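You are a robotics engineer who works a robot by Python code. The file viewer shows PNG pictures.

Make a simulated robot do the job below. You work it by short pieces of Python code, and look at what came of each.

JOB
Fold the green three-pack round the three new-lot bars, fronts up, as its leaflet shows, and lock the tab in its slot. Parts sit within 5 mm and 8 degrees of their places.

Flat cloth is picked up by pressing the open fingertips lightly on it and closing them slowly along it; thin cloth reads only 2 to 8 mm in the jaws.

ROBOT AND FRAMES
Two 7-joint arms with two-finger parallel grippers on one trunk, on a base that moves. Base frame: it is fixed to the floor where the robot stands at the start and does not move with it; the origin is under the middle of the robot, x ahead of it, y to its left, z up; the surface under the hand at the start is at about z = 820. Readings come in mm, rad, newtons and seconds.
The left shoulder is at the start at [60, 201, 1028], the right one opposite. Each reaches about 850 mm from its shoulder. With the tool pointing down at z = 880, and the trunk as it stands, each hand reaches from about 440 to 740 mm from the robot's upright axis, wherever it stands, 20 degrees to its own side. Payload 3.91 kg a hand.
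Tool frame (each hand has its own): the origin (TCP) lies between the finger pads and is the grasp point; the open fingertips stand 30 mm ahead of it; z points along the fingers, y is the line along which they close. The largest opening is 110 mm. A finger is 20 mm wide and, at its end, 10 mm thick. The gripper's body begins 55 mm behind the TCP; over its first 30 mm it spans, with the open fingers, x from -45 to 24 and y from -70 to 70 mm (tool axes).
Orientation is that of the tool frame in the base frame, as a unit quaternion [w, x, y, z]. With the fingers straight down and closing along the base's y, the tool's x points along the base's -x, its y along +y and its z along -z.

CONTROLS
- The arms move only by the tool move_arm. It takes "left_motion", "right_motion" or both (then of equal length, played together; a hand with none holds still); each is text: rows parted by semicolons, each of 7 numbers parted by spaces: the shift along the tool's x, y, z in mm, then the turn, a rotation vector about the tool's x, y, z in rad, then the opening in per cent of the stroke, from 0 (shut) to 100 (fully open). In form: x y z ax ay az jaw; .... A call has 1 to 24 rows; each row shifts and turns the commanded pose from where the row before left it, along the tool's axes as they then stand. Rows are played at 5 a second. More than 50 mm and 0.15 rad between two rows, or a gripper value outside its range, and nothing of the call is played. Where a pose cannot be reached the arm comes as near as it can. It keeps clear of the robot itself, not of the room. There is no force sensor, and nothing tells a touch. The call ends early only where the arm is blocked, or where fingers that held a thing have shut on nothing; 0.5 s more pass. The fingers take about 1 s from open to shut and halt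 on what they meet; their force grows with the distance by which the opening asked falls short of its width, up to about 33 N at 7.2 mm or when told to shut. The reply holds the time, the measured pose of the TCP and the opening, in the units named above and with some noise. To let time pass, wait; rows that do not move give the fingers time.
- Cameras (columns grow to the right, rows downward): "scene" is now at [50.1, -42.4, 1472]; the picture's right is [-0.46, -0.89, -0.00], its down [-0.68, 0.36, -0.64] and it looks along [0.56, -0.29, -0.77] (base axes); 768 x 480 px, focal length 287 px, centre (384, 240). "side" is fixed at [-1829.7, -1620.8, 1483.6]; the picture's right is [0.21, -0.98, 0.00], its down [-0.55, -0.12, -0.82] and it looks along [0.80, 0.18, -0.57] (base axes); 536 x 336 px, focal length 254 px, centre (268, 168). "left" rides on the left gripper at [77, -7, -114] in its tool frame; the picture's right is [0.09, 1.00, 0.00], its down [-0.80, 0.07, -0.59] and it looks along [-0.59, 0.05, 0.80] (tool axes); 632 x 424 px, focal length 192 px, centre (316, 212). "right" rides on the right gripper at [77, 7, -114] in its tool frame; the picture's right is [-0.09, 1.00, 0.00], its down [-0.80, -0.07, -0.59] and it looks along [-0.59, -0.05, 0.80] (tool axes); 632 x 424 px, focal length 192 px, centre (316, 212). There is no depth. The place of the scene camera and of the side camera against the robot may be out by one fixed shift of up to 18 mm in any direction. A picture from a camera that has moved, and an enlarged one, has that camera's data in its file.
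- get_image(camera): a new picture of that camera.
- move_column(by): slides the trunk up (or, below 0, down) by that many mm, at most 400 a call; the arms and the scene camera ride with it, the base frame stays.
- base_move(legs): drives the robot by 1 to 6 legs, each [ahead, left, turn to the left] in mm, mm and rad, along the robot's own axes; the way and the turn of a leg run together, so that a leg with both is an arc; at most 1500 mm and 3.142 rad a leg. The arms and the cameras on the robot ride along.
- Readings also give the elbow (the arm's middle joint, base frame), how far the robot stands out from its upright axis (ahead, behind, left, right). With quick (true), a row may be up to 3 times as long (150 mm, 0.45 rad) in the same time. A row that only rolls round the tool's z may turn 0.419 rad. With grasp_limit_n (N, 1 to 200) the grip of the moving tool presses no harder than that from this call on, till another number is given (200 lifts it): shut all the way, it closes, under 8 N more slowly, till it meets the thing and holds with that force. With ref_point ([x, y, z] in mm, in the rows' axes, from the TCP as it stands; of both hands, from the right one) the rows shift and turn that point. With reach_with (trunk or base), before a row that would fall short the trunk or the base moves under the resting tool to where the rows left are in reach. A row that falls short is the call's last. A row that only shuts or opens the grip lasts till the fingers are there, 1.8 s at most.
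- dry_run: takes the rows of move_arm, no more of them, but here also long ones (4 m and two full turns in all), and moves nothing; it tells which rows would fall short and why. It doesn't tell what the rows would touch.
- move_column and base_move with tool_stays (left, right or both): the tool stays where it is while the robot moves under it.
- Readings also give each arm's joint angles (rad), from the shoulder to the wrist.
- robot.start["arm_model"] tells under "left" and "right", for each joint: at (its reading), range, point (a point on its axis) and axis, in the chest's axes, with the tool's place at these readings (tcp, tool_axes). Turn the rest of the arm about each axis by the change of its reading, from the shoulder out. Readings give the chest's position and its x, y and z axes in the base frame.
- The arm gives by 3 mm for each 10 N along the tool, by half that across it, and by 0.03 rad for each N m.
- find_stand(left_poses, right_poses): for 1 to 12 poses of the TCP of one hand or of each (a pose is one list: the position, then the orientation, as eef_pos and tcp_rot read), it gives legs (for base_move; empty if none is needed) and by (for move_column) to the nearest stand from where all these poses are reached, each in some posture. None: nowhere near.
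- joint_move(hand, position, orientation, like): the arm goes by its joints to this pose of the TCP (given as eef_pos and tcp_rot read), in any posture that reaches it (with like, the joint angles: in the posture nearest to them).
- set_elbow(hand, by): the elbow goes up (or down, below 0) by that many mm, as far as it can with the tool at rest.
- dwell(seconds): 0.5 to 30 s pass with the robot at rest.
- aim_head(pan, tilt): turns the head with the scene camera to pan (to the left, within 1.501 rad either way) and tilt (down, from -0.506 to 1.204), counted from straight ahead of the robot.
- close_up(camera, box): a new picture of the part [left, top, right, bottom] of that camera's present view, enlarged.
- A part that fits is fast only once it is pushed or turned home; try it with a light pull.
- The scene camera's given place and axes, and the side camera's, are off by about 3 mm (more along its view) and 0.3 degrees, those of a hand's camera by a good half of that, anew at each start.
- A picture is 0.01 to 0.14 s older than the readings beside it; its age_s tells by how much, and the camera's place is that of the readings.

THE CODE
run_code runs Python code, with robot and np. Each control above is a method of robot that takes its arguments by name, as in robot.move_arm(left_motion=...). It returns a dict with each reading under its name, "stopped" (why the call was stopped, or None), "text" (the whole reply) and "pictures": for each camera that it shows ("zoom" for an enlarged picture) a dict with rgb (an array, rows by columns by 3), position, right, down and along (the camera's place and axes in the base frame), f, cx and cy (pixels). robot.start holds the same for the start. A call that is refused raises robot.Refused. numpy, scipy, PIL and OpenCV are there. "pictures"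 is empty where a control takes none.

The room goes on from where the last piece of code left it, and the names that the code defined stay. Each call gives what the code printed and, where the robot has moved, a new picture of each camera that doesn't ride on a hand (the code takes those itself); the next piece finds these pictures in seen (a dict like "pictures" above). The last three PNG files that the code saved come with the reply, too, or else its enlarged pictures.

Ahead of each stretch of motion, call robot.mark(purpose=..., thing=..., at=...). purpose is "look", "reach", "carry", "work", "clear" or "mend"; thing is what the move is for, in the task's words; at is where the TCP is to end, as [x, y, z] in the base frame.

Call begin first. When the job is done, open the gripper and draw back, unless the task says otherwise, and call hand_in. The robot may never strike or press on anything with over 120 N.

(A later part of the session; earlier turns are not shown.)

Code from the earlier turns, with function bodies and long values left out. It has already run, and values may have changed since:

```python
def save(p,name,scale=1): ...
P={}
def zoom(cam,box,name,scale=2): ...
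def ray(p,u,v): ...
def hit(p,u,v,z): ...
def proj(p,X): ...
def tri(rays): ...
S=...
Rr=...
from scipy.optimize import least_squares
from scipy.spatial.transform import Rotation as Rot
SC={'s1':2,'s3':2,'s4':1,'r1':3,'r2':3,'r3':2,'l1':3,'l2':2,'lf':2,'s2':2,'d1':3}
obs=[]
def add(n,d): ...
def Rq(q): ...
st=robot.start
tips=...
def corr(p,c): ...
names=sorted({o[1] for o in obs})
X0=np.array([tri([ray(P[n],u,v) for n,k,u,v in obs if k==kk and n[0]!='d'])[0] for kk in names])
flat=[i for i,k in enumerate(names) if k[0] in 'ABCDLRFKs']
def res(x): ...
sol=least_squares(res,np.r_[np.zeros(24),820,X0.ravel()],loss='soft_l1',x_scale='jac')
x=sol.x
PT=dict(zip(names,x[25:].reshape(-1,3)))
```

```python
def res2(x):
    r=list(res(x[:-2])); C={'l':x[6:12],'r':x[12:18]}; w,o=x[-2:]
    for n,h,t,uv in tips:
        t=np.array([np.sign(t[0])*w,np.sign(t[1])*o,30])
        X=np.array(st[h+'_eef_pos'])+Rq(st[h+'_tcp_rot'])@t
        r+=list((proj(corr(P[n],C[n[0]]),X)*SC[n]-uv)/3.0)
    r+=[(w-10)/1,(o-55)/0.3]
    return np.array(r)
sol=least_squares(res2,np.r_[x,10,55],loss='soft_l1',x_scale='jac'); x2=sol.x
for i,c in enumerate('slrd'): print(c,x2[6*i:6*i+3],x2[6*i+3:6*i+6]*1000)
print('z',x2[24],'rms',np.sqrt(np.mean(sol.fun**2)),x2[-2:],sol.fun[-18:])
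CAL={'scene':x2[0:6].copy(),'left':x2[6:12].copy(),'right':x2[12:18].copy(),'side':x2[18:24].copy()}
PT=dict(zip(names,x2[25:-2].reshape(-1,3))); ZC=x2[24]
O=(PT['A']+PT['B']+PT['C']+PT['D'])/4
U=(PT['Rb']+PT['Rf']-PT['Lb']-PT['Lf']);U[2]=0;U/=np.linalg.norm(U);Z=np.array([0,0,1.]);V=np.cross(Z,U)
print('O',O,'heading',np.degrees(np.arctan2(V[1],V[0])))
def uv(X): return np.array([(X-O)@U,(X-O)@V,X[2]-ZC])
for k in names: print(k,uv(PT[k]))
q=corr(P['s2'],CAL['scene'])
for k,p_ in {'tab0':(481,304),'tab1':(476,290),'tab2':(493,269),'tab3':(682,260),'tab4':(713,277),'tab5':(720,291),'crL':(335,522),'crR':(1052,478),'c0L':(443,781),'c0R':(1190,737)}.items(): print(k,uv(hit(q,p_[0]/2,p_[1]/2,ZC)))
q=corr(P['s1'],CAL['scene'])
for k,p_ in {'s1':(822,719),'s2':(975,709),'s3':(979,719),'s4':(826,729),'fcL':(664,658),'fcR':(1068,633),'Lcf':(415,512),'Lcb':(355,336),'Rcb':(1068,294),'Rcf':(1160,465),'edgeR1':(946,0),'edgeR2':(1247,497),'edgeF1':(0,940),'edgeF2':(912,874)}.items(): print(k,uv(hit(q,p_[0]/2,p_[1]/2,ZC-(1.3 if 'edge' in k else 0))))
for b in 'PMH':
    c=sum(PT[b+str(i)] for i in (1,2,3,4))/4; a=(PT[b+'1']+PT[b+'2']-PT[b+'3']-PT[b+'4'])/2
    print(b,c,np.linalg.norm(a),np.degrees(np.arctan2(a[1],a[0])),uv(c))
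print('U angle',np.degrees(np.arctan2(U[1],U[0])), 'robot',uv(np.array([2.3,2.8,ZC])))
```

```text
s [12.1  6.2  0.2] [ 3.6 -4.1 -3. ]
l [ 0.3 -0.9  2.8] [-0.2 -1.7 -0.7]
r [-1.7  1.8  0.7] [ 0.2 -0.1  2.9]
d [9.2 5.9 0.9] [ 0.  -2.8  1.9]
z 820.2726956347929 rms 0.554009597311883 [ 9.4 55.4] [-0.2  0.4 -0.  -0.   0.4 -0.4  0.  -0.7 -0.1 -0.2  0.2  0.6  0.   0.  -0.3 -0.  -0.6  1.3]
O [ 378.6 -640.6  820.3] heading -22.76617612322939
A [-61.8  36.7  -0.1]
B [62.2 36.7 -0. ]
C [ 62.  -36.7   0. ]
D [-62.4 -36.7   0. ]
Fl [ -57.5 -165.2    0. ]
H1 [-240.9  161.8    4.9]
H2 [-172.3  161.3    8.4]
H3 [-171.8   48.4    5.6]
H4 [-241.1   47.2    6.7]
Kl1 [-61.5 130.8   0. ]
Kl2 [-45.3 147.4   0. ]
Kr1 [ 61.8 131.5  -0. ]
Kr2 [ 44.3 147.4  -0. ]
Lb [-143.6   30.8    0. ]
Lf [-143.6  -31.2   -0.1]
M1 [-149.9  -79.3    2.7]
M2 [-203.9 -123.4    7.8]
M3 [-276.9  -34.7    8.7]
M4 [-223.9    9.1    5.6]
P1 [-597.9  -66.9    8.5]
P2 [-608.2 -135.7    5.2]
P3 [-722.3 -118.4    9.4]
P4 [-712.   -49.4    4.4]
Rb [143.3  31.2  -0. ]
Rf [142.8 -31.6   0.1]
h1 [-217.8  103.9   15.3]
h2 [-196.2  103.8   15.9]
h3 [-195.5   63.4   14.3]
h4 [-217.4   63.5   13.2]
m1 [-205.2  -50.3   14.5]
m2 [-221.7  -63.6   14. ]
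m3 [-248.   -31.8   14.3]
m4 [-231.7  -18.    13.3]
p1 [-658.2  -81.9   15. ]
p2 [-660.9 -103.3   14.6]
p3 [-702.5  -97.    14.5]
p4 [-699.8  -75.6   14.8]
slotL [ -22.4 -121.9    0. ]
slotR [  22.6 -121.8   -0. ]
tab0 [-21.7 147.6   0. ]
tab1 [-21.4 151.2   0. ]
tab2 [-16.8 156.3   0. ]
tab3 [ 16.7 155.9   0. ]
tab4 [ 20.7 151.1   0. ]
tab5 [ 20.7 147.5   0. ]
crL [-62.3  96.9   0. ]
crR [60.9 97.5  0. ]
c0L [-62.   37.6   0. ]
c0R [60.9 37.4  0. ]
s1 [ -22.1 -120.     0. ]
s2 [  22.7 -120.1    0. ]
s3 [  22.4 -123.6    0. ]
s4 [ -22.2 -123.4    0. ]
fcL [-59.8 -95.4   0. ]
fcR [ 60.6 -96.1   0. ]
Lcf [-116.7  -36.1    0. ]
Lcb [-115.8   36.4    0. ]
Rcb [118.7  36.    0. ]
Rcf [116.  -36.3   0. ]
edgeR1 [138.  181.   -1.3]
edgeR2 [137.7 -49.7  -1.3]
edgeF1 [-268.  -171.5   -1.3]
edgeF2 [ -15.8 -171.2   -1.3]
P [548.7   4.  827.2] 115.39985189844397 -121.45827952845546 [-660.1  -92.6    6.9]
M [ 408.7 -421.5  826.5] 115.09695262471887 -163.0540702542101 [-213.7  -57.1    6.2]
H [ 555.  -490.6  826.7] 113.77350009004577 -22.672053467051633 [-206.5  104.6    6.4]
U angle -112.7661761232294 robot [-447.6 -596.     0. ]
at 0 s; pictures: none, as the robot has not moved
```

```python
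AM=robot.start['arm_model']
def fk(h,q,full=False):
    m=AM[h]; R=np.eye(3); t=np.zeros(3); pts=[];axs=[]
    for i in range(7):
        a=np.array(m['axis'][i]);a/=np.linalg.norm(a);p=np.array(m['point'][i])
        pts.append(R@p+t);axs.append(R@a)
        th=q[i]-m['at'][i];K=np.array([[0,-a[2],a[1]],[a[2],0,-a[0]],[-a[1],a[0],0]])
        Ri=np.eye(3)+np.sin(th)*K+(1-np.cos(th))*K@K
        t=R@(p-Ri@p)+t;R=R@Ri
    pos=R@np.array(m['tcp'])+t;RT=R@np.array(m['tool_axes']).T
    return (pos,RT,np.array(pts),np.array(axs)) if full else (pos,RT)
def ik(h,pos,RT,q0,iters=80,center=0.05):
    lo,hi=np.array(AM[h]['range']).T;q=np.array(q0,float)
    for it in range(iters):
        p,R,pts,axs=fk(h,q,True)
        e=np.r_[(pos-p)/300,Rot.from_matrix(RT@R.T).as_rotvec()]
        J=np.r_[np.cross(axs,p-pts).T/300,axs.T]
        Ji=J.T@np.linalg.inv(J@J.T+1e-3*np.eye(6))
        g=np.exp(-(q-lo)/0.25)-np.exp(-(hi-q)/0.25)
        dq=Ji@e+(np.eye(7)-Ji@J)@g*(0.3 if it<iters-8 else 0)
        n=np.abs(dq).max()
        if n>0.3:dq*=0.3/n
        q=np.clip(q+dq,lo,hi)
        if n<2e-3 and np.linalg.norm(e)<2e-3:break
    return q,np.linalg.norm(e),np.minimum(q-lo,hi-q).min()
F=np.array([U,V,Z]).T   # carton axes -> base
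def W(u,v,z): return O+F@np.array([u,v,z],float)
def ori(xdir,zdir=(0,0,-1)):
    z=np.array(zdir,float);z/=np.linalg.norm(z);x=np.array(xdir,float);x-=z*(x@z);x/=np.linalg.norm(x)
    return np.array([x,np.cross(z,x),z]).T
def rot(ax,deg): return Rot.from_rotvec(np.array(ax,float)/np.linalg.norm(ax)*np.radians(deg)).as_matrix()
eu,ev,ez=np.eye(3)
def tipp(t,R): return (np.array(t,float)-30*R[:,2],R)
KP={'left':{
 'place':tipp((0,0,2),ori(-eu)),
 'mint':tipp((-214,-57,2),rot(ez,-50)@ori(-eu)),
 'honey':tipp((-206,105,2),ori(-ev)),
 'wall0':tipp((-107,0,0),rot(ev,-30)@ori(-eu)),
 'wall1':tipp((-62,0,45),rot(ev,60)@ori(-eu)),
 'tab0':tipp((0,130,0),rot(eu,-20)@ori(-ev)),
 'tab1':tipp((0,12,112),rot(eu,70)@ori(-ev)),
 'front':tipp((-30,-185,-8),rot(ez,-45)@rot(eu,55)@ori(ev)),
 'front2':tipp((0,-185,-8),rot(eu,40)@ori(-eu)),
 },'right':{
 'place':tipp((0,0,18),ori(eu)),
 'mint':tipp((-214,-57,2),rot(ez,-50)@ori(eu)),
 'honey':tipp((-206,105,2),ori(-ev)),
 'wall0':tipp((107,0,0),rot(ev,30)@ori(eu)),
 'wall1':tipp((62,0,45),rot(ev,-60)@ori(eu)),
 'tab0':tipp((0,130,0),rot(eu,-20)@ori(-ev)),
 'tab1':tipp((0,12,112),rot(eu,70)@ori(-ev)),
 'front':tipp((30,-185,-8),rot(ez,45)@rot(eu,55)@ori(ev)),
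 'front2':tipp((0,-185,-8),rot(eu,40)@ori(eu)),
 }}
import time
t0=time.time()
rng=np.random.default_rng(0)
def best(h,p,R):
    b=(-1,None)
    for d7 in (0,1.8,-1.8):
        q0=np.array(AM[h]['at']);q0[6]=d7
        q,e,m=ik(h,p,R,q0,50)
        if e<5e-3 and m>b[0]: b=(m,q)
    return b
for sv in (-520,-590):
  for dz in (-200,-100,0):
    ch=np.array([-20,sv,1027.5+dz-ZC])
    print(sv,dz)
    for h in KP: print('   ',h,{k:round(best(h,p-ch,R)[0],2) for k,(p,R) in KP[h].items()})
print(time.time()-t0)
```

```text
-520 -200
    left {'place': np.float64(0.6), 'mint': np.float64(0.35), 'honey': np.float64(0.47), 'wall0': np.float64(0.52), 'wall1': np.float64(0.3), 'tab0': np.float64(0.15), 'tab1': np.float64(0.19), 'front': np.float64(0.15), 'front2': -1}
    right {'place': -1, 'mint': -1, 'honey': -1, 'wall0': -1, 'wall1': -1, 'tab0': -1, 'tab1': np.float64(0.94), 'front': np.float64(0.98), 'front2': np.float64(0.91)}
-520 -100
    left {'place': np.float64(0.63), 'mint': np.float64(0.44), 'honey': np.float64(0.64), 'wall0': np.float64(0.58), 'wall1': np.float64(0.6), 'tab0': np.float64(0.35), 'tab1': -1, 'front': np.float64(0.15), 'front2': -1}
    right {'place': -1, 'mint': -1, 'honey': -1, 'wall0': -1, 'wall1': -1, 'tab0': -1, 'tab1': np.float64(0.55), 'front': np.float64(0.91), 'front2': np.float64(0.8)}
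-520 0
    left {'place': np.float64(0.54), 'mint': np.float64(0.54), 'honey': np.float64(0.52), 'wall0': np.float64(0.49), 'wall1': np.float64(0.6), 'tab0': np.float64(0.52), 'tab1': -1, 'front': np.float64(0.09), 'front2': -1}
    right {'place': -1, 'mint': -1, 'honey': -1, 'wall0': -1, 'wall1': -1, 'tab0': -1, 'tab1': np.float64(0.72), 'front': np.float64(0.69), 'front2': np.float64(0.37)}
-590 -200
    left {'place': np.float64(0.59), 'mint': np.float64(0.48), 'honey': np.float64(0.34), 'wall0': np.float64(0.47), 'wall1': np.float64(0.29), 'tab0': -1, 'tab1': np.float64(0.33), 'front': np.float64(0.21), 'front2': np.float64(0.06)}
    right {'place': -1, 'mint': -1, 'honey': -1, 'wall0': -1, 'wall1': -1, 'tab0': -1, 'tab1': np.float64(0.66), 'front': np.float64(1.04), 'front2': np.float64(1.02)}
-590 -100
    left {'place': np.float64(0.78), 'mint': np.float64(0.58), 'honey': np.float64(0.54), 'wall0': np.float64(0.56), 'wall1': np.float64(0.85), 'tab0': np.float64(0.16), 'tab1': np.float64(0.14), 'front': np.float64(0.18), 'front2': -1}
    right {'place': -1, 'mint': -1, 'honey': -1, 'wall0': -1, 'wall1': -1, 'tab0': -1, 'tab1': np.float64(0.67), 'front': np.float64(0.86), 'front2': np.float64(0.9)}
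-590 0
    left {'place': np.float64(0.72), 'mint': np.float64(0.52), 'honey': np.float64(0.46), 'wall0': np.float64(0.47), 'wall1': np.float64(0.85), 'tab0': np.float64(0.33), 'tab1': -1, 'front': -1, 'front2': -1}
    right {'place': -1, 'mint': -1, 'honey': -1, 'wall0': -1, 'wall1': -1, 'tab0': -1, 'tab1': np.float64(0.55), 'front': np.float64(0.62), 'front2': np.float64(0.47)}
5.606799125671387
at 0 s; pictures: none, as the robot has not moved
```

```python
C2B=np.array([[0,1,0],[-1,0,0],[0,0,1.]])
for sv in (-520,-590):
  for dz in (-200,-100,0):
    ch=np.array([-20,sv,1027.5+dz-ZC])
    print(sv,dz)
    for h in KP: print('   ',h,{k:float(round(best(h,C2B@(p-ch),C2B@R)[0],2)) for k,(p,R) in KP[h].items()})
ch=np.array([-20,-560,1027.5-ZC])
for h in KP:
    for k,(p,R) in KP[h].items():
        m,q=best(h,C2B@(p-ch),C2B@R); print(h,k,None if q is None else np.round(q,2).tolist())
```

```text
-520 -200
    left {'place': 0.57, 'mint': 0.71, 'honey': 0.41, 'wall0': 0.81, 'wall1': 0.1, 'tab0': -1.0, 'tab1': 0.77, 'front': 0.11, 'front2': 0.48}
    right {'place': 0.53, 'mint': 0.41, 'honey': -1.0, 'wall0': 0.75, 'wall1': 0.21, 'tab0': -1.0, 'tab1': 0.69, 'front': 0.08, 'front2': 0.38}
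-520 -100
    left {'place': 0.84, 'mint': 0.93, 'honey': 0.69, 'wall0': 1.05, 'wall1': 0.24, 'tab0': -1.0, 'tab1': 0.64, 'front': -1.0, 'front2': 0.34}
    right {'place': 0.81, 'mint': 0.69, 'honey': -1.0, 'wall0': 0.99, 'wall1': 0.32, 'tab0': -1.0, 'tab1': 0.54, 'front': -1.0, 'front2': 0.23}
-520 0
    left {'place': 1.02, 'mint': 0.86, 'honey': 0.92, 'wall0': 1.09, 'wall1': 0.33, 'tab0': -1.0, 'tab1': 0.6, 'front': 0.04, 'front2': 0.32}
    right {'place': 1.06, 'mint': 0.79, 'honey': -1.0, 'wall0': 1.1, 'wall1': 0.4, 'tab0': -1.0, 'tab1': 0.5, 'front': 0.01, 'front2': 0.21}
-590 -200
    left {'place': 0.37, 'mint': 0.62, 'honey': -1.0, 'wall0': 0.66, 'wall1': -1.0, 'tab0': -1.0, 'tab1': 0.97, 'front': 0.29, 'front2': 0.61}
    right {'place': 0.37, 'mint': -1.0, 'honey': -1.0, 'wall0': 0.61, 'wall1': 0.01, 'tab0': -1.0, 'tab1': 0.89, 'front': 0.27, 'front2': 0.51}
-590 -100
    left {'place': 0.66, 'mint': 0.86, 'honey': 0.03, 'wall0': 0.9, 'wall1': -1.0, 'tab0': -1.0, 'tab1': 0.84, 'front': 0.19, 'front2': 0.48}
    right {'place': 0.66, 'mint': 0.46, 'honey': -1.0, 'wall0': 0.85, 'wall1': 0.18, 'tab0': -1.0, 'tab1': 0.75, 'front': 0.17, 'front2': 0.38}
-590 0
    left {'place': 0.86, 'mint': 0.94, 'honey': 0.36, 'wall0': 1.06, 'wall1': 0.07, 'tab0': -1.0, 'tab1': 0.8, 'front': 0.24, 'front2': 0.46}
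    right {'place': 0.89, 'mint': 0.6, 'honey': -1.0, 'wall0': 1.03, 'wall1': 0.26, 'tab0': -1.0, 'tab1': 0.72, 'front': 0.22, 'front2': 0.36}
left place [-0.41, 1.12, -0.0, 1.13, -0.37, 1.07, -0.95]
left mint [0.0, 0.74, 0.06, 1.63, -0.53, 0.86, -2.03]
left honey [-0.25, 1.26, -0.66, 0.73, 0.29, 1.25, -0.08]
left wall0 [-0.08, 0.93, -0.15, 1.38, 0.38, 0.88, -1.83]
left wall1 [-0.77, 1.63, -0.72, 0.6, -0.41, 1.78, -1.02]
left tab0 None
left tab1 [-0.85, 0.94, -0.29, 1.94, 0.86, -0.88, -0.43]
left front [0.39, 1.04, 0.52, 2.5, -0.07, -0.91, 2.05]
left front2 [-1.66, 1.27, -0.85, 2.26, -0.29, -0.15, -0.13]
right place [-0.42, 1.03, -0.12, 1.21, -0.26, 1.04, -1.07]
right mint [-0.74, 1.36, -0.09, 0.83, -0.19, 1.19, 0.11]
right honey None
right wall0 [0.12, 0.9, 0.05, 1.37, 0.17, 0.9, -1.77]
right wall1 [-0.73, 1.5, -0.56, 0.81, -0.59, 1.67, -0.94]
right tab0 None
right tab1 [-1.0, 0.97, -0.6, 2.03, 0.67, -0.75, -0.12]
right front [-0.94, 1.44, -1.03, 2.53, -0.6, -1.62, -2.65]
right front2 [-0.71, 0.88, 0.06, 2.36, -2.08, 0.85, 1.16]
at 0 s; pictures: none, as the robot has not moved
```

```python
from scipy.interpolate import PchipInterpolator
LAST=dict(robot.start); CMD={}
def meas(h,r=None):
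    r=r or LAST; return np.array(r[h+'_eef_pos'],float),Rq(r[h+'_tcp_rot'])
def sync(hs=('left','right')):
    for h in hs:
        p,R=meas(h); CMD[h]=[p,R,CMD[h][2] if h in CMD else 110.]
sync()
def rows_for(h,poses):
    p,R,_=CMD[h];out=[]
    for p2,R2,o in poses:
        d=R.T@(p2-p);a=Rot.from_matrix(R.T@R2).as_rotvec()
        assert np.linalg.norm(d)<50 and np.linalg.norm(a)<0.15,(h,d,a)
        out.append('%.3f %.3f %.3f %.5f %.5f %.5f %.2f'%(*d,*a,np.clip(o/1.1,0,100)));p,R=p2,R2
    return '; '.join(out)
def path(h,wps,n=None,vmax=40,wmax=0.135,start=None,ease=True):
    """smooth path through waypoints (p,R,opening), base frame"""
    pts=[start or CMD[h]]+list(wps)
    c=[max(np.linalg.norm(b[0]-a[0])/vmax,Rot.from_matrix(a[1].T@b[1]).magnitude()/wmax,0.3) for a,b in zip(pts,pts[1:])]
    s=np.r_[0,np.cumsum(c)];fp=PchipInterpolator(s,np.array([a[0] for a in pts]))
    def gen(n):
        t=np.arange(1,n+1)/n
        if ease:t=t-0.3*np.sin(2*np.pi*t)/(2*np.pi)-0.2*np.sin(4*np.pi*t)/(4*np.pi)
        out=[]
        for ss in t*s[-1]:
            i=min(np.searchsorted(s,ss,side='right')-1,len(c)-1);f=(ss-s[i])/c[i]
            R=pts[i][1]@Rot.from_rotvec(f*Rot.from_matrix(pts[i][1].T@pts[i+1][1]).as_rotvec()).as_matrix()
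            out.append((fp(ss),R,pts[i][2]+f*(pts[i+1][2]-pts[i][2])))
        return out
    if n: return gen(n)
    n=int(np.ceil(s[-1]))
    while True:
        o=gen(n);al=[pts[0]]+o
        if all(np.linalg.norm(b[0]-a[0])<min(49,vmax*1.25) and Rot.from_matrix(a[1].T@b[1]).magnitude()<min(0.148,wmax*1.2) for a,b in zip(al,al[1:])): return o
        n+=1
def report(hs=('left','right')):
    for h in hs:
        p,R=meas(h); tip=p+30*R[:,2]
        print(h,'tip uvz',uv(tip),'err',F.T@(p-CMD[h][0]),'rot err deg',np.degrees(F.T@Rot.from_matrix(R@CMD[h][1].T).as_rotvec()),'open',LAST[h+'_opening'],'q',LAST[h+'_joint angles'])
def play(left=None,right=None,**kw):
    global LAST
    D={h:list(v) for h,v in (('left',left),('right',right)) if v}
    n=max(len(v) for v in D.values())
    for h in D: D[h]+= [D[h][-1]]*(n-len(D[h]))
    k=int(np.ceil(n/24));m=int(np.ceil(n/k))
    for i in range(0,n,m):
        r=robot.move_arm(**{h+'_motion':rows_for(h,D[h][i:i+m]) for h in D},**kw);LAST=r
        for h in D: CMD[h]=list(D[h][i:i+m][-1])
        if r['stopped']:
            print('STOPPED',r['text']);report(D);raise RuntimeError('stopped')
    report(D);return r
def both(lw,rw,**kw):
    n=max(len(path('left',lw,**kw)),len(path('right',rw,**kw)))
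    return path('left',lw,n=n,**kw),path('right',rw,n=n,**kw)
def dry(left=None,right=None):
    D={h:v for h,v in (('left',left),('right',right)) if v}
    print(robot.dry_run(**{h+'_motion':rows_for(h,D[h][:24]) for h in D})['text'])
def Rdown(deg): return ori((np.cos(np.radians(deg)),np.sin(np.radians(deg)),0))
q=corr(robot.get_image(camera='right')['pictures']['right'],CAL['right'])
print('rod',hit(q,1003/2,457/2,835),'disc edge',hit(q,1010/2,417/2,825),'nut',hit(q,1098/2,378/2,835))
BAR={b:sum(PT[b+str(i)] for i in (1,2,3,4))/4 for b in 'PMH'}
RL=Rdown(-121.5);RR=Rdown(-163.0)
L,R_=both([(np.r_[BAR['P'][:2],925],RL,92)],[(np.r_[BAR['M'][:2],925],RR,92)])
print(len(L));dry(L,R_)
```

```text
rod [707.5  55.8 835. ] disc edge [642.4  42.5 825. ] nut [582.  110.7 835. ]
9
every row is in reach
at 0 s; pictures: scene, side
```

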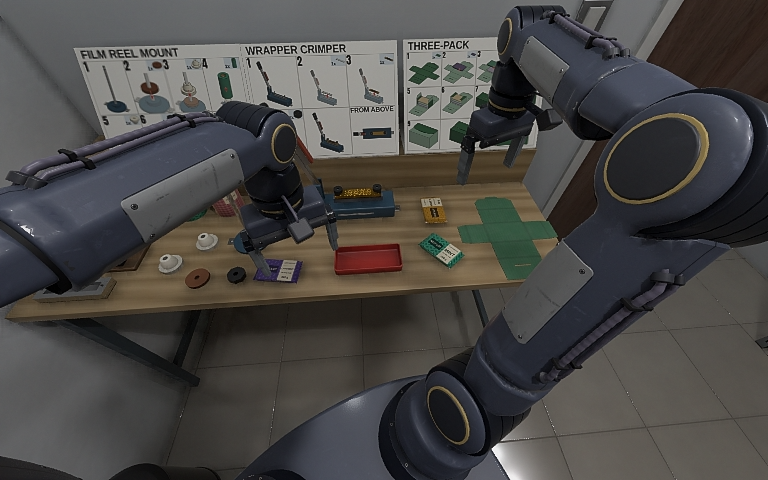

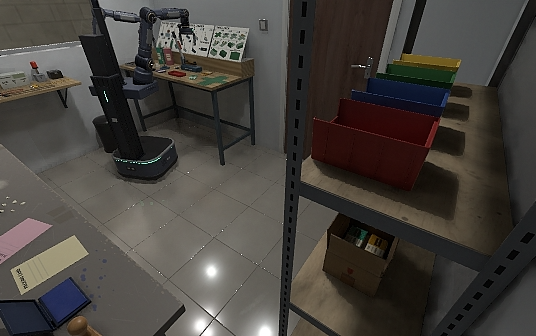

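```python
robot.mark(purpose='reach',thing='lavender and mint new-lot bars',at=[548.7,4.0,853])
r=play(L,R_);print(r['text'])
TP={}
def snap(cam,name,box=None,scale=2):
    global LAST
    if box is None: r=robot.get_image(camera=cam);p=r['pictures'][cam]
    else: r=robot.close_up(camera=cam,box=[int(b) for b in box]);p=r['pictures']['zoom']
    P[name]=p;p['cam']=cam;SC[name]=scale;TP[name]={h:meas(h) for h in ('left','right')}
    save(p,name+'.png',scale);return corr(p,CAL[cam])
def boxfor(cam,pts,pad=12):
    p=corr(robot.get_image(camera=cam)['pictures'][cam],CAL[cam]);a=proj(p,np.array(pts));h,w=p['rgb'].shape[:2]
    return [max(0,a[:,0].min()-pad),max(0,a[:,1].min()-pad),min(w,a[:,0].max()+pad),min(h,a[:,1].max()+pad)]
snap('left','l3',[200,100,430,260]);snap('right','r4',[200,100,430,260])
snap('scene','s5',[455,30,555,160])
```

```text
left tip uvz [-661.1  -92.5   74.7] err [-1.   0.2  0. ] rot err deg [-0.2 -0.  -0.1] open 92.7 q [-0.602, 0.963, -0.337, 1.21, -0.052, 1.134, 1.431]
right tip uvz [-215.1  -58.2   75.3] err [-1.5 -1.   0.6] rot err deg [-0.1 -0.1  0. ] open 93.0 q [0.115, 0.356, -0.428, 1.731, -0.201, 0.922, -0.695]
time: 3.0
left_eef_pos: [549.2, 4.8, 925.0]
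left_tcp_rot: [-0.001, -0.488, 0.873, 0.001]
left_opening: 92.7
left_joint angles: [-0.602, 0.963, -0.337, 1.21, -0.052, 1.134, 1.431]
left_elbow: [289.2, 120.9, 1263.5]
right_eef_pos: [408.3, -419.7, 925.6]
right_tcp_rot: [-0.001, -0.148, 0.989, 0.0]
right_opening: 93.0
right_joint angles: [0.115, 0.356, -0.428, 1.731, -0.201, 0.922, -0.695]
right_elbow: [177.3, -325.0, 1319.9]
left joints allow a turn about the tool's z of: [4.887, -2.094]
right joints allow a turn about the tool's z of: [4.712, -2.443]
trunk travel left (down, up): [-472.0, 118.0]
robot x, y, heading: [2.3, 2.8, 0.001]
stands out: [610.0, 287.0, 297.0, 482.0]
chest position: [1.8, -0.5, 1027.3]
chest axes: [[1.0, 0.0, -0.002], [0.0, 1.0, 0.001], [0.002, -0.001, 1.0]]
head pan, tilt: [-0.482, 0.88]
at 3 s; pictures: scene, side, l3.png, r4.png, s5.png
```

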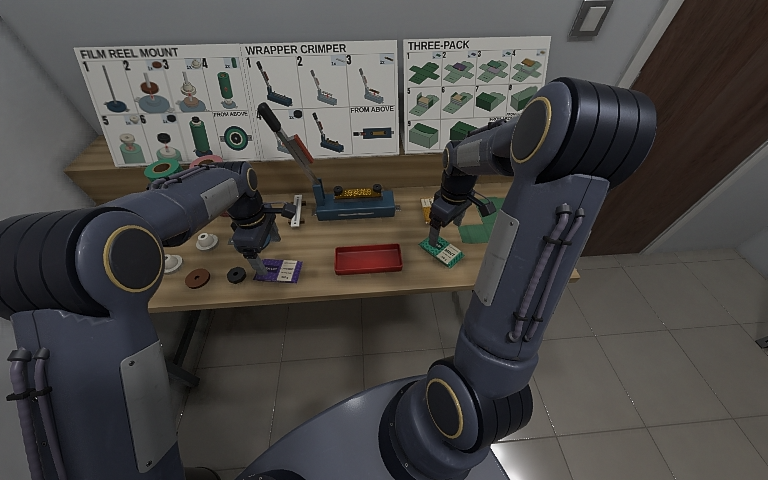

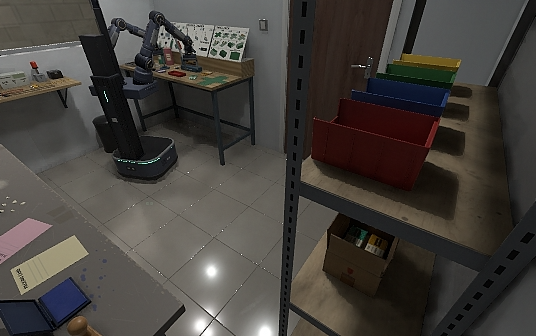

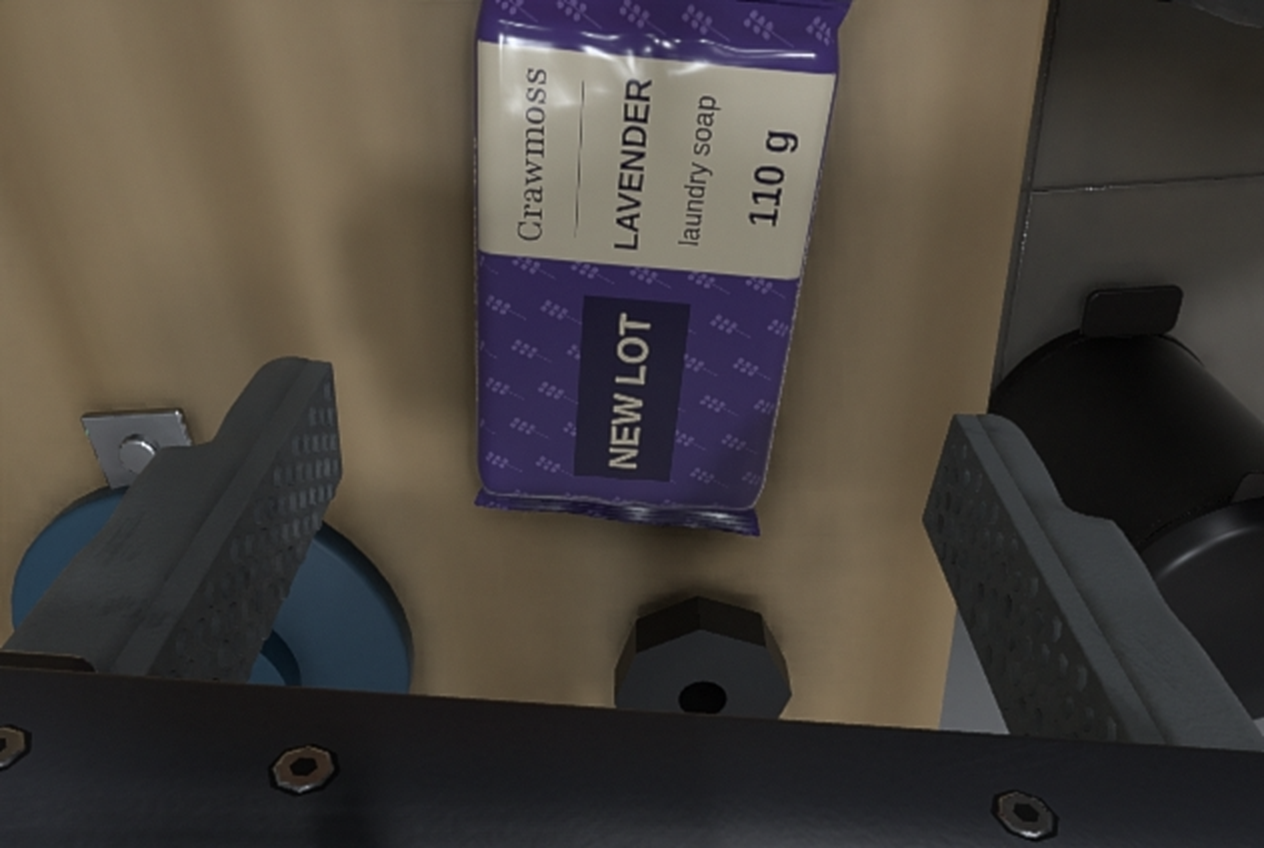

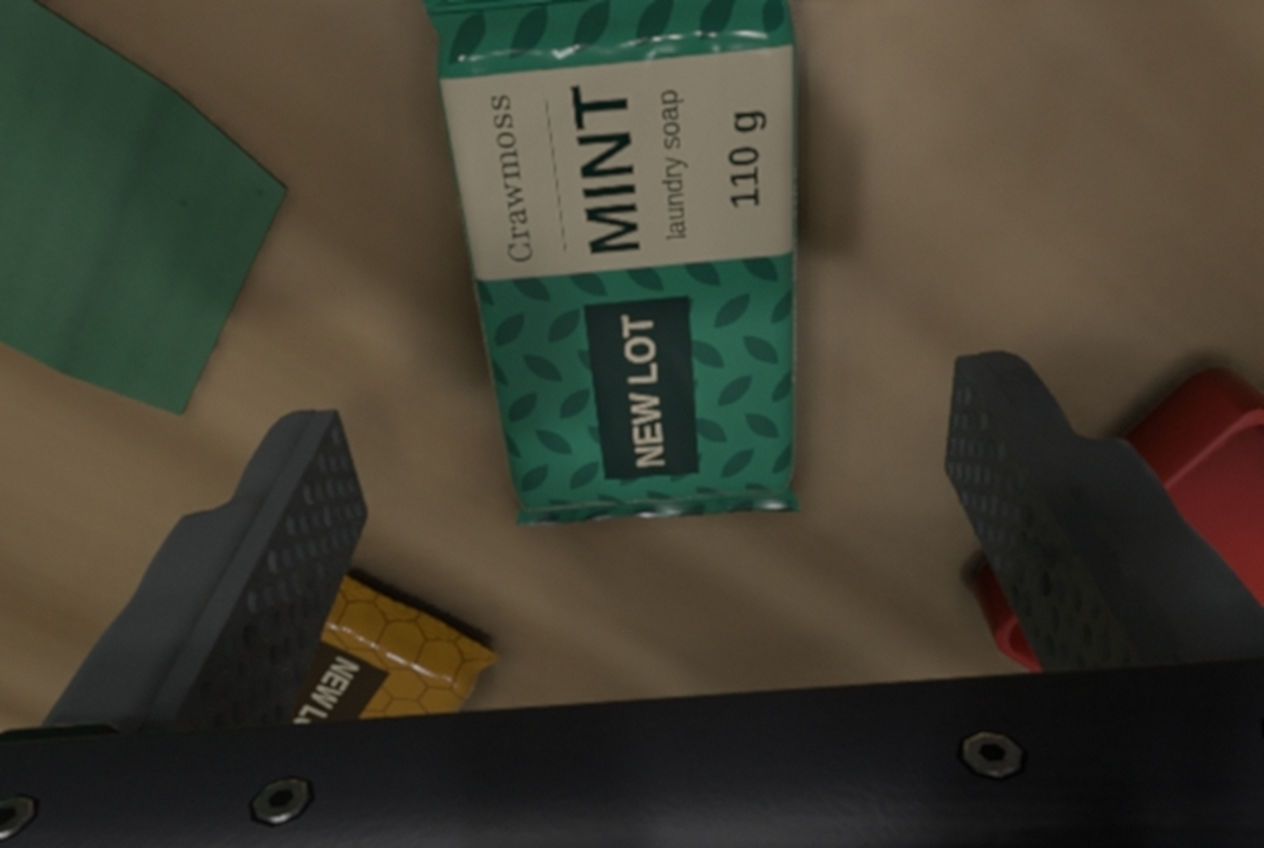

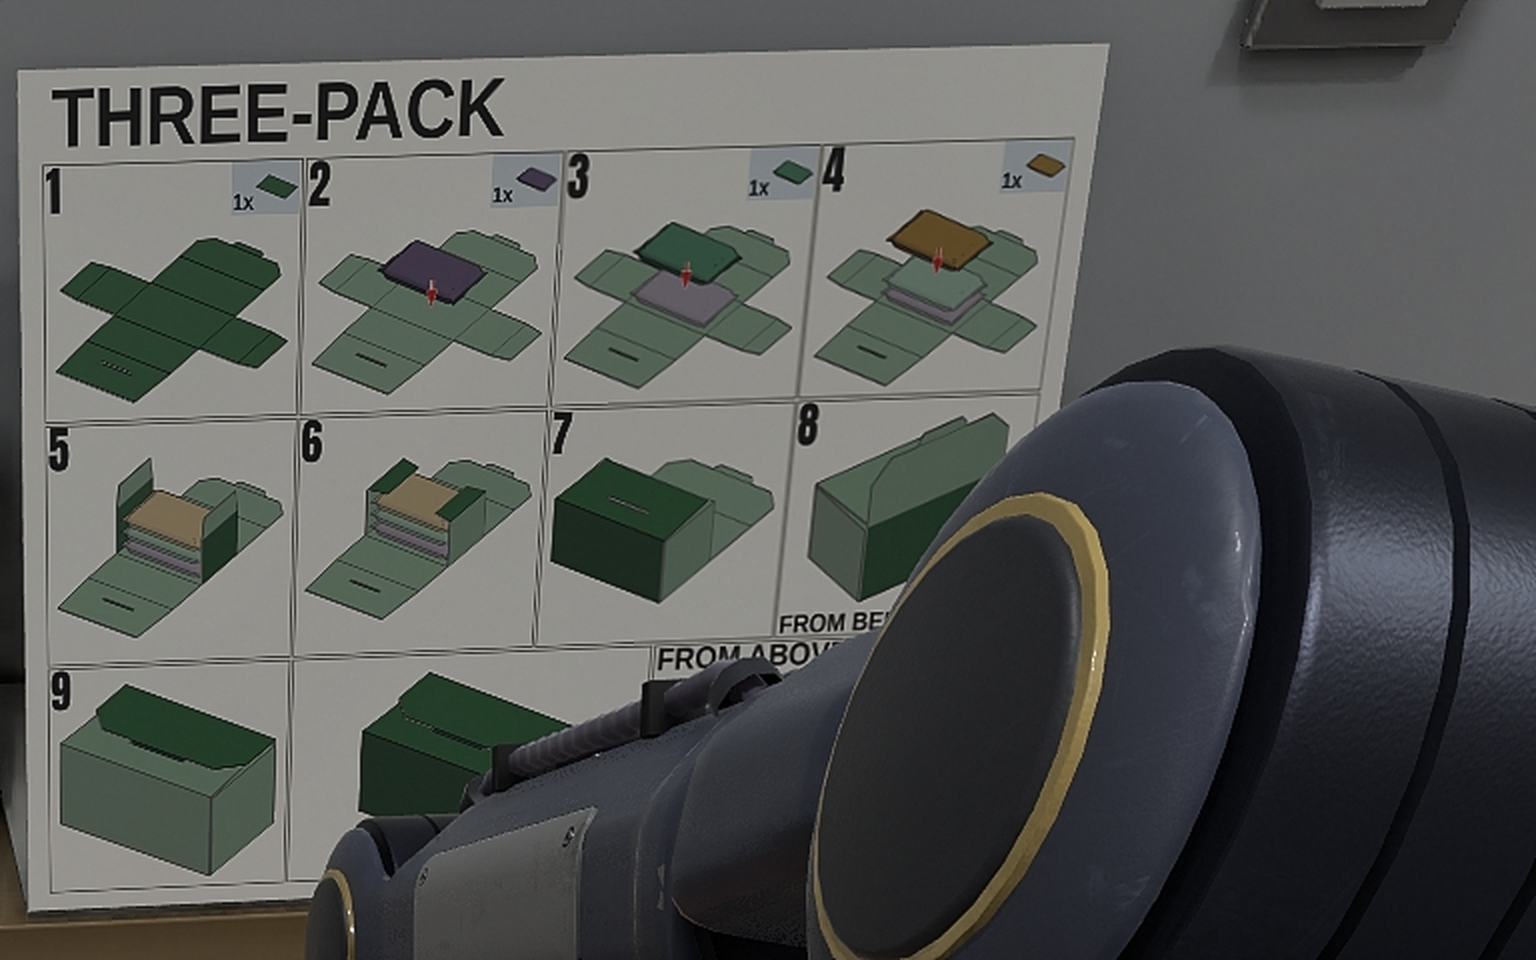

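```python
snap('right','r5',[0,0,330,225],3)
snap('left','l4',[230,70,410,210],2)
```

```text
at 3 s; pictures: r5.png, l4.png
```

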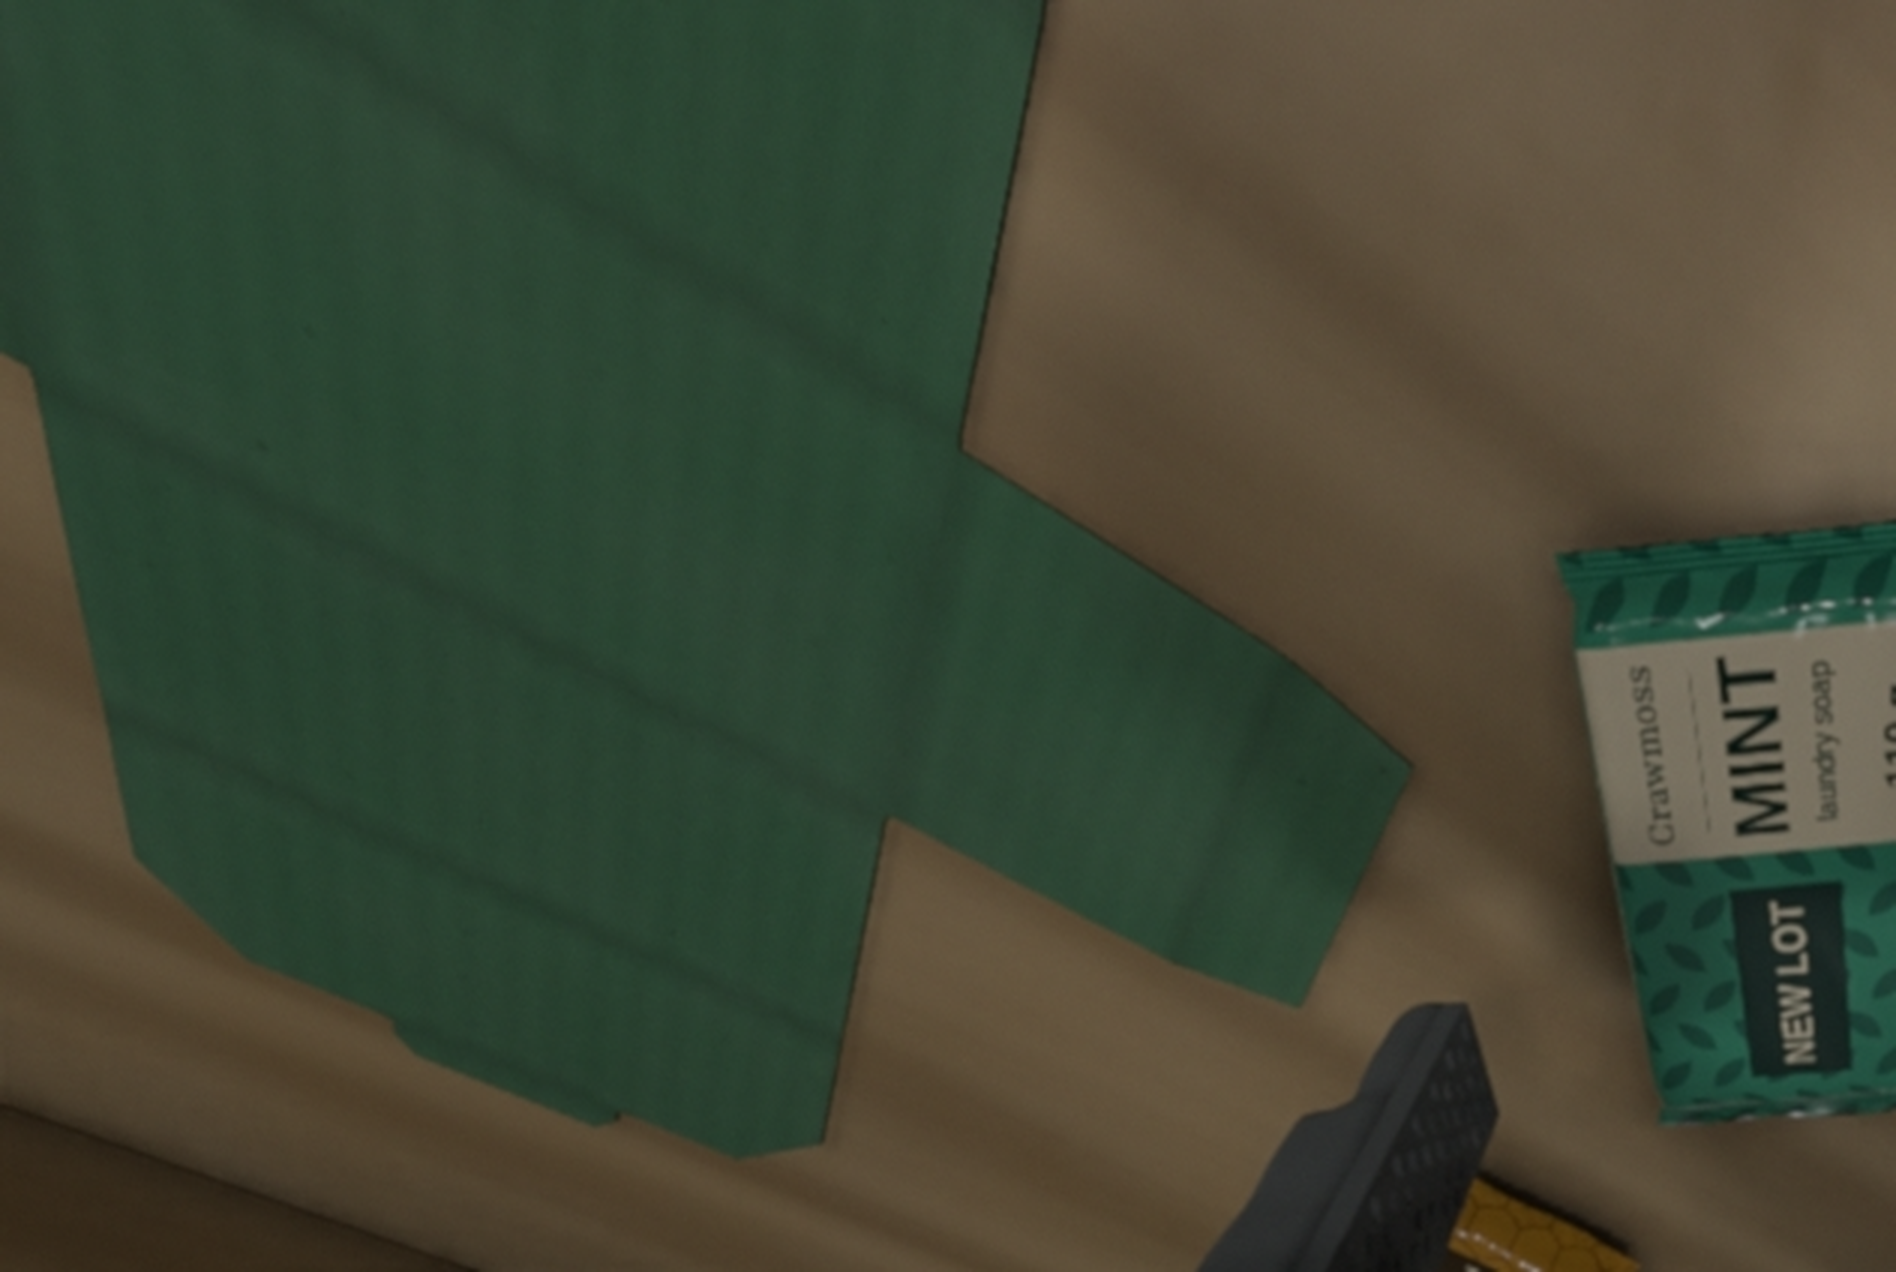

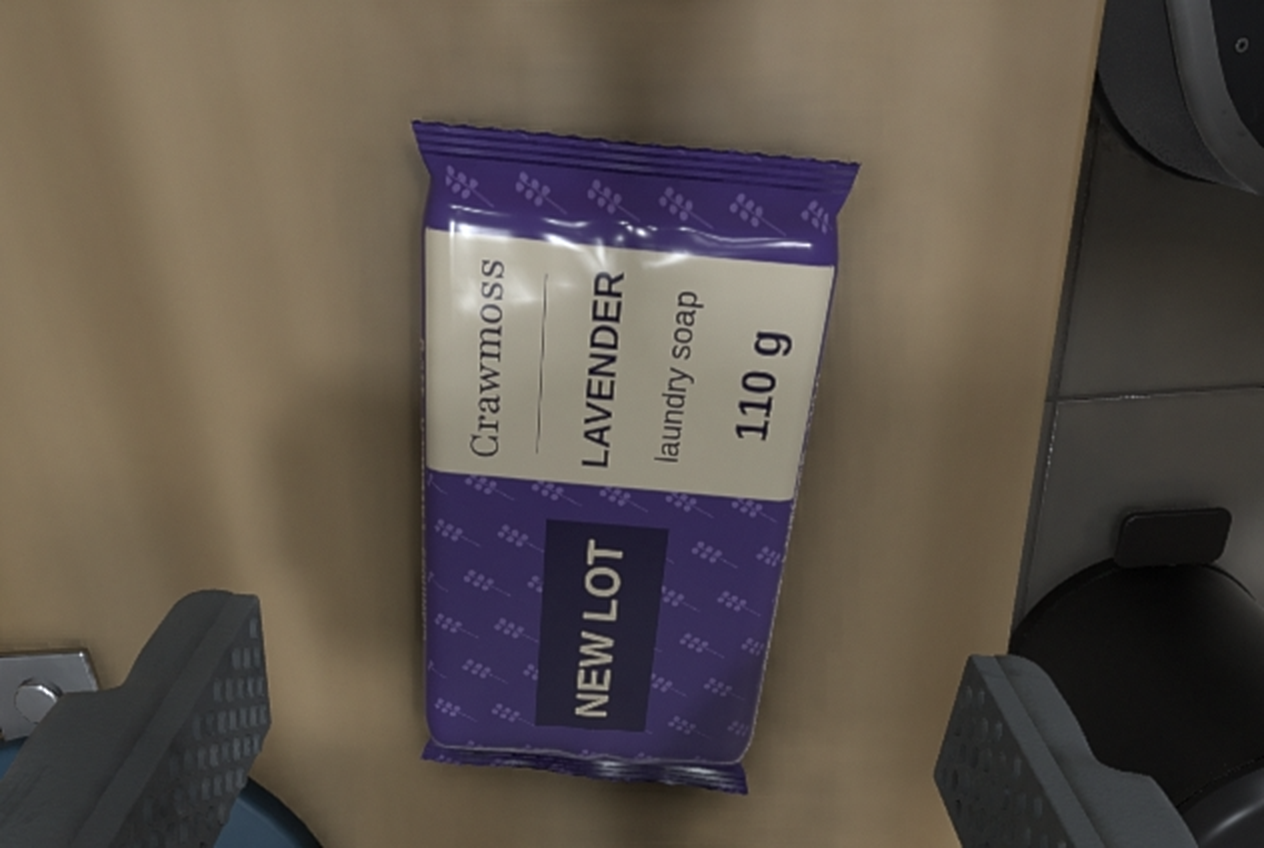

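```python
add('l4',{'P1':(412,120),'P2':(861,163),'P3':(748,795),'P4':(422,758),'p1':(547,519),'p2':(669,529),'p3':(645,732),'p4':(535,725)})
add('r4',{'m1':(584,305),'m2':(691,296),'m3':(699,473),'m4':(605,480),'M3':(799,511),'M4':(517,525),'Lf':(287,188),'Lb':(184,414)})
add('r5',{'D':(959,449),'A':(886,817),'B':(33,371),'Lf':(1412,767),'Lb':(1301,1008),'Kr1':(135,857),'Kr2':(250,960),'Kl1':(822,1143),'Kl2':(736,1160),'M1':(1556,552),'M4':(1660,1127)})
for n in SC:
    if 'cam' not in P[n]: P[n]['cam']={'s':'scene','l':'left','r':'right','d':'side'}[n[0]]
def bundle():
    global CAL,PT,ZC,O,U,V,F
    names=sorted({o[1] for o in obs}); pics=sorted({o[0] for o in obs}|{t[0] for t in tips})
    cams=list(CAL); nc=len(cams)
    grp={n:(P[n]['cam'],tuple(np.round(P[n]['position']/20))) for n in pics}; G=sorted(set(grp.values())); ng=len(G)
    X0=np.array([PT[k] if k in PT else tri([ray(P[n],u,v) for n,kk,u,v in obs if k==kk])[0] for k in names])
    flat=[i for i,k in enumerate(names) if k[0] in 'ABCDLRFKsT']
    byp={n:([names.index(k) for m,k,u,v in obs if m==n],np.array([(u,v) for m,k,u,v in obs if m==n])) for n in pics}
    def res(x):
        C=dict(zip(cams,x[:6*nc].reshape(-1,6)));g=x[6*nc:6*(nc+ng)].reshape(-1,6);zt,w,o=x[6*(nc+ng):6*(nc+ng)+3];X=x[6*(nc+ng)+3:].reshape(-1,3)
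        r=[]
        for n in pics:
            if len(byp[n][0]): r.append(((proj(corr(P[n],C[P[n]['cam']]+g[G.index(grp[n])]),X[byp[n][0]])-byp[n][1])*SC[n]/2).ravel())
        for c in cams: r+=[C[c][:3]/(2 if c in('left','right') else 10),C[c][3:]/(0.003 if c in('left','right') else 0.005)]
        r+=[(g[:,:3]/0.3).ravel(),(g[:,3:]/0.0007).ravel(),(X[flat,2]-zt)/0.2,[(w-10)/1,(o-55)/0.3]]
        for n,h,t,uv_ in tips:
            t=np.array([np.sign(t[0])*w,np.sign(t[1])*o,30]);Xt=np.array(st[h+'_eef_pos'])+Rq(st[h+'_tcp_rot'])@t
            r.append((proj(corr(P[n],C[h]),Xt)*SC[n]-uv_)/3)
        return np.concatenate(r)
    s=least_squares(res,np.r_[np.concatenate([CAL[c] for c in cams]),np.zeros(6*ng),ZC,9.5,55,X0.ravel()],loss='soft_l1',x_scale='jac');x=s.x
    CAL=dict(zip(cams,x[:6*nc].reshape(-1,6)));ZC=x[6*(nc+ng)];PT=dict(zip(names,x[6*(nc+ng)+3:].reshape(-1,3)))
    for c in cams: print(c,CAL[c][:3],CAL[c][3:]*1000)
    O=(PT['A']+PT['B']+PT['C']+PT['D'])/4;O[2]=ZC
    U=(PT['Rb']+PT['Rf']-PT['Lb']-PT['Lf']);U[2]=0;U/=np.linalg.norm(U);V=np.cross(Z,U);F=np.array([U,V,Z]).T
    print('O',O,'heading',np.degrees(np.arctan2(V[1],V[0])),'rms',np.sqrt(np.mean(s.fun**2)),x[6*(nc+ng):6*(nc+ng)+3])
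    for b in 'PMH':
        c=sum(PT[b+str(i)] for i in (1,2,3,4))/4; a=(PT[b+'1']+PT[b+'2']-PT[b+'3']-PT[b+'4'])/2; BAR[b]=c
        print(b,c,round(np.linalg.norm(a),1),round(np.degrees(np.arctan2(a[1],a[0])),1),uv(c),'top',np.mean([PT[b.lower()+str(i)][2] for i in (1,2,3,4)])-ZC)
bundle()
```

```text
scene [11.9  5.8  0.8] [ 3.3 -3.8 -3.7]
left [ 0.3 -0.7  2.6] [ 0.8 -1.8 -1.3]
right [-1.7  1.8  0.7] [ 0.5 -0.   2.2]
side [10.   3.1  4.7] [ 0.  -3.7  1.4]
O [ 378.5 -639.6  821.6] heading -22.704633133837014 rms 0.5549720073647992 [821.6   9.4  55.4]
P [548.    3.6 827.8] 114.9 -121.4 [-658.8  -92.     6.2] top 14.044909141890912
M [ 408.5 -421.1  827.5] 114.9 -163.2 [-213.1  -56.7    5.9] top 13.85799562141949
H [ 554.5 -490.   827.6] 113.6 -22.6 [-205.9  104.6    6. ] top 14.291059517340727
at 3 s; pictures: none, as the robot has not moved
```

```python
def off(h): return meas(h)[0]-CMD[h][0]
gl=np.r_[BAR['P'][:2],853.5]-off('left');gr=np.r_[BAR['M'][:2],853.5]-off('right')
L,R_=both([(gl,RL,82)],[(gr,RR,82)],vmax=25)
L.append((gl,RL,0));R_.append((gr,RR,0))
r=play(L,R_,grasp_limit_n=15)
snap('left','l5',[200,100,430,260]);snap('right','r6',[200,100,430,260])
```

```text
left tip uvz [-660.3  -92.5    1.6] err [-2.4 -0.4 -0.3] rot err deg [ 0.1  0.1 -0.1] open 68.6 q [-0.565, 1.065, -0.33, 1.265, -0.044, 0.969, 1.429]
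right tip uvz [-213.4  -57.8    2.8] err [-1.8 -2.1  1.5] rot err deg [0. 0. 0.] open 68.6 q [0.204, 0.503, -0.407, 1.777, -0.161, 0.719, -0.731]
at 5 s; pictures: scene, side, l5.png, r6.png
```

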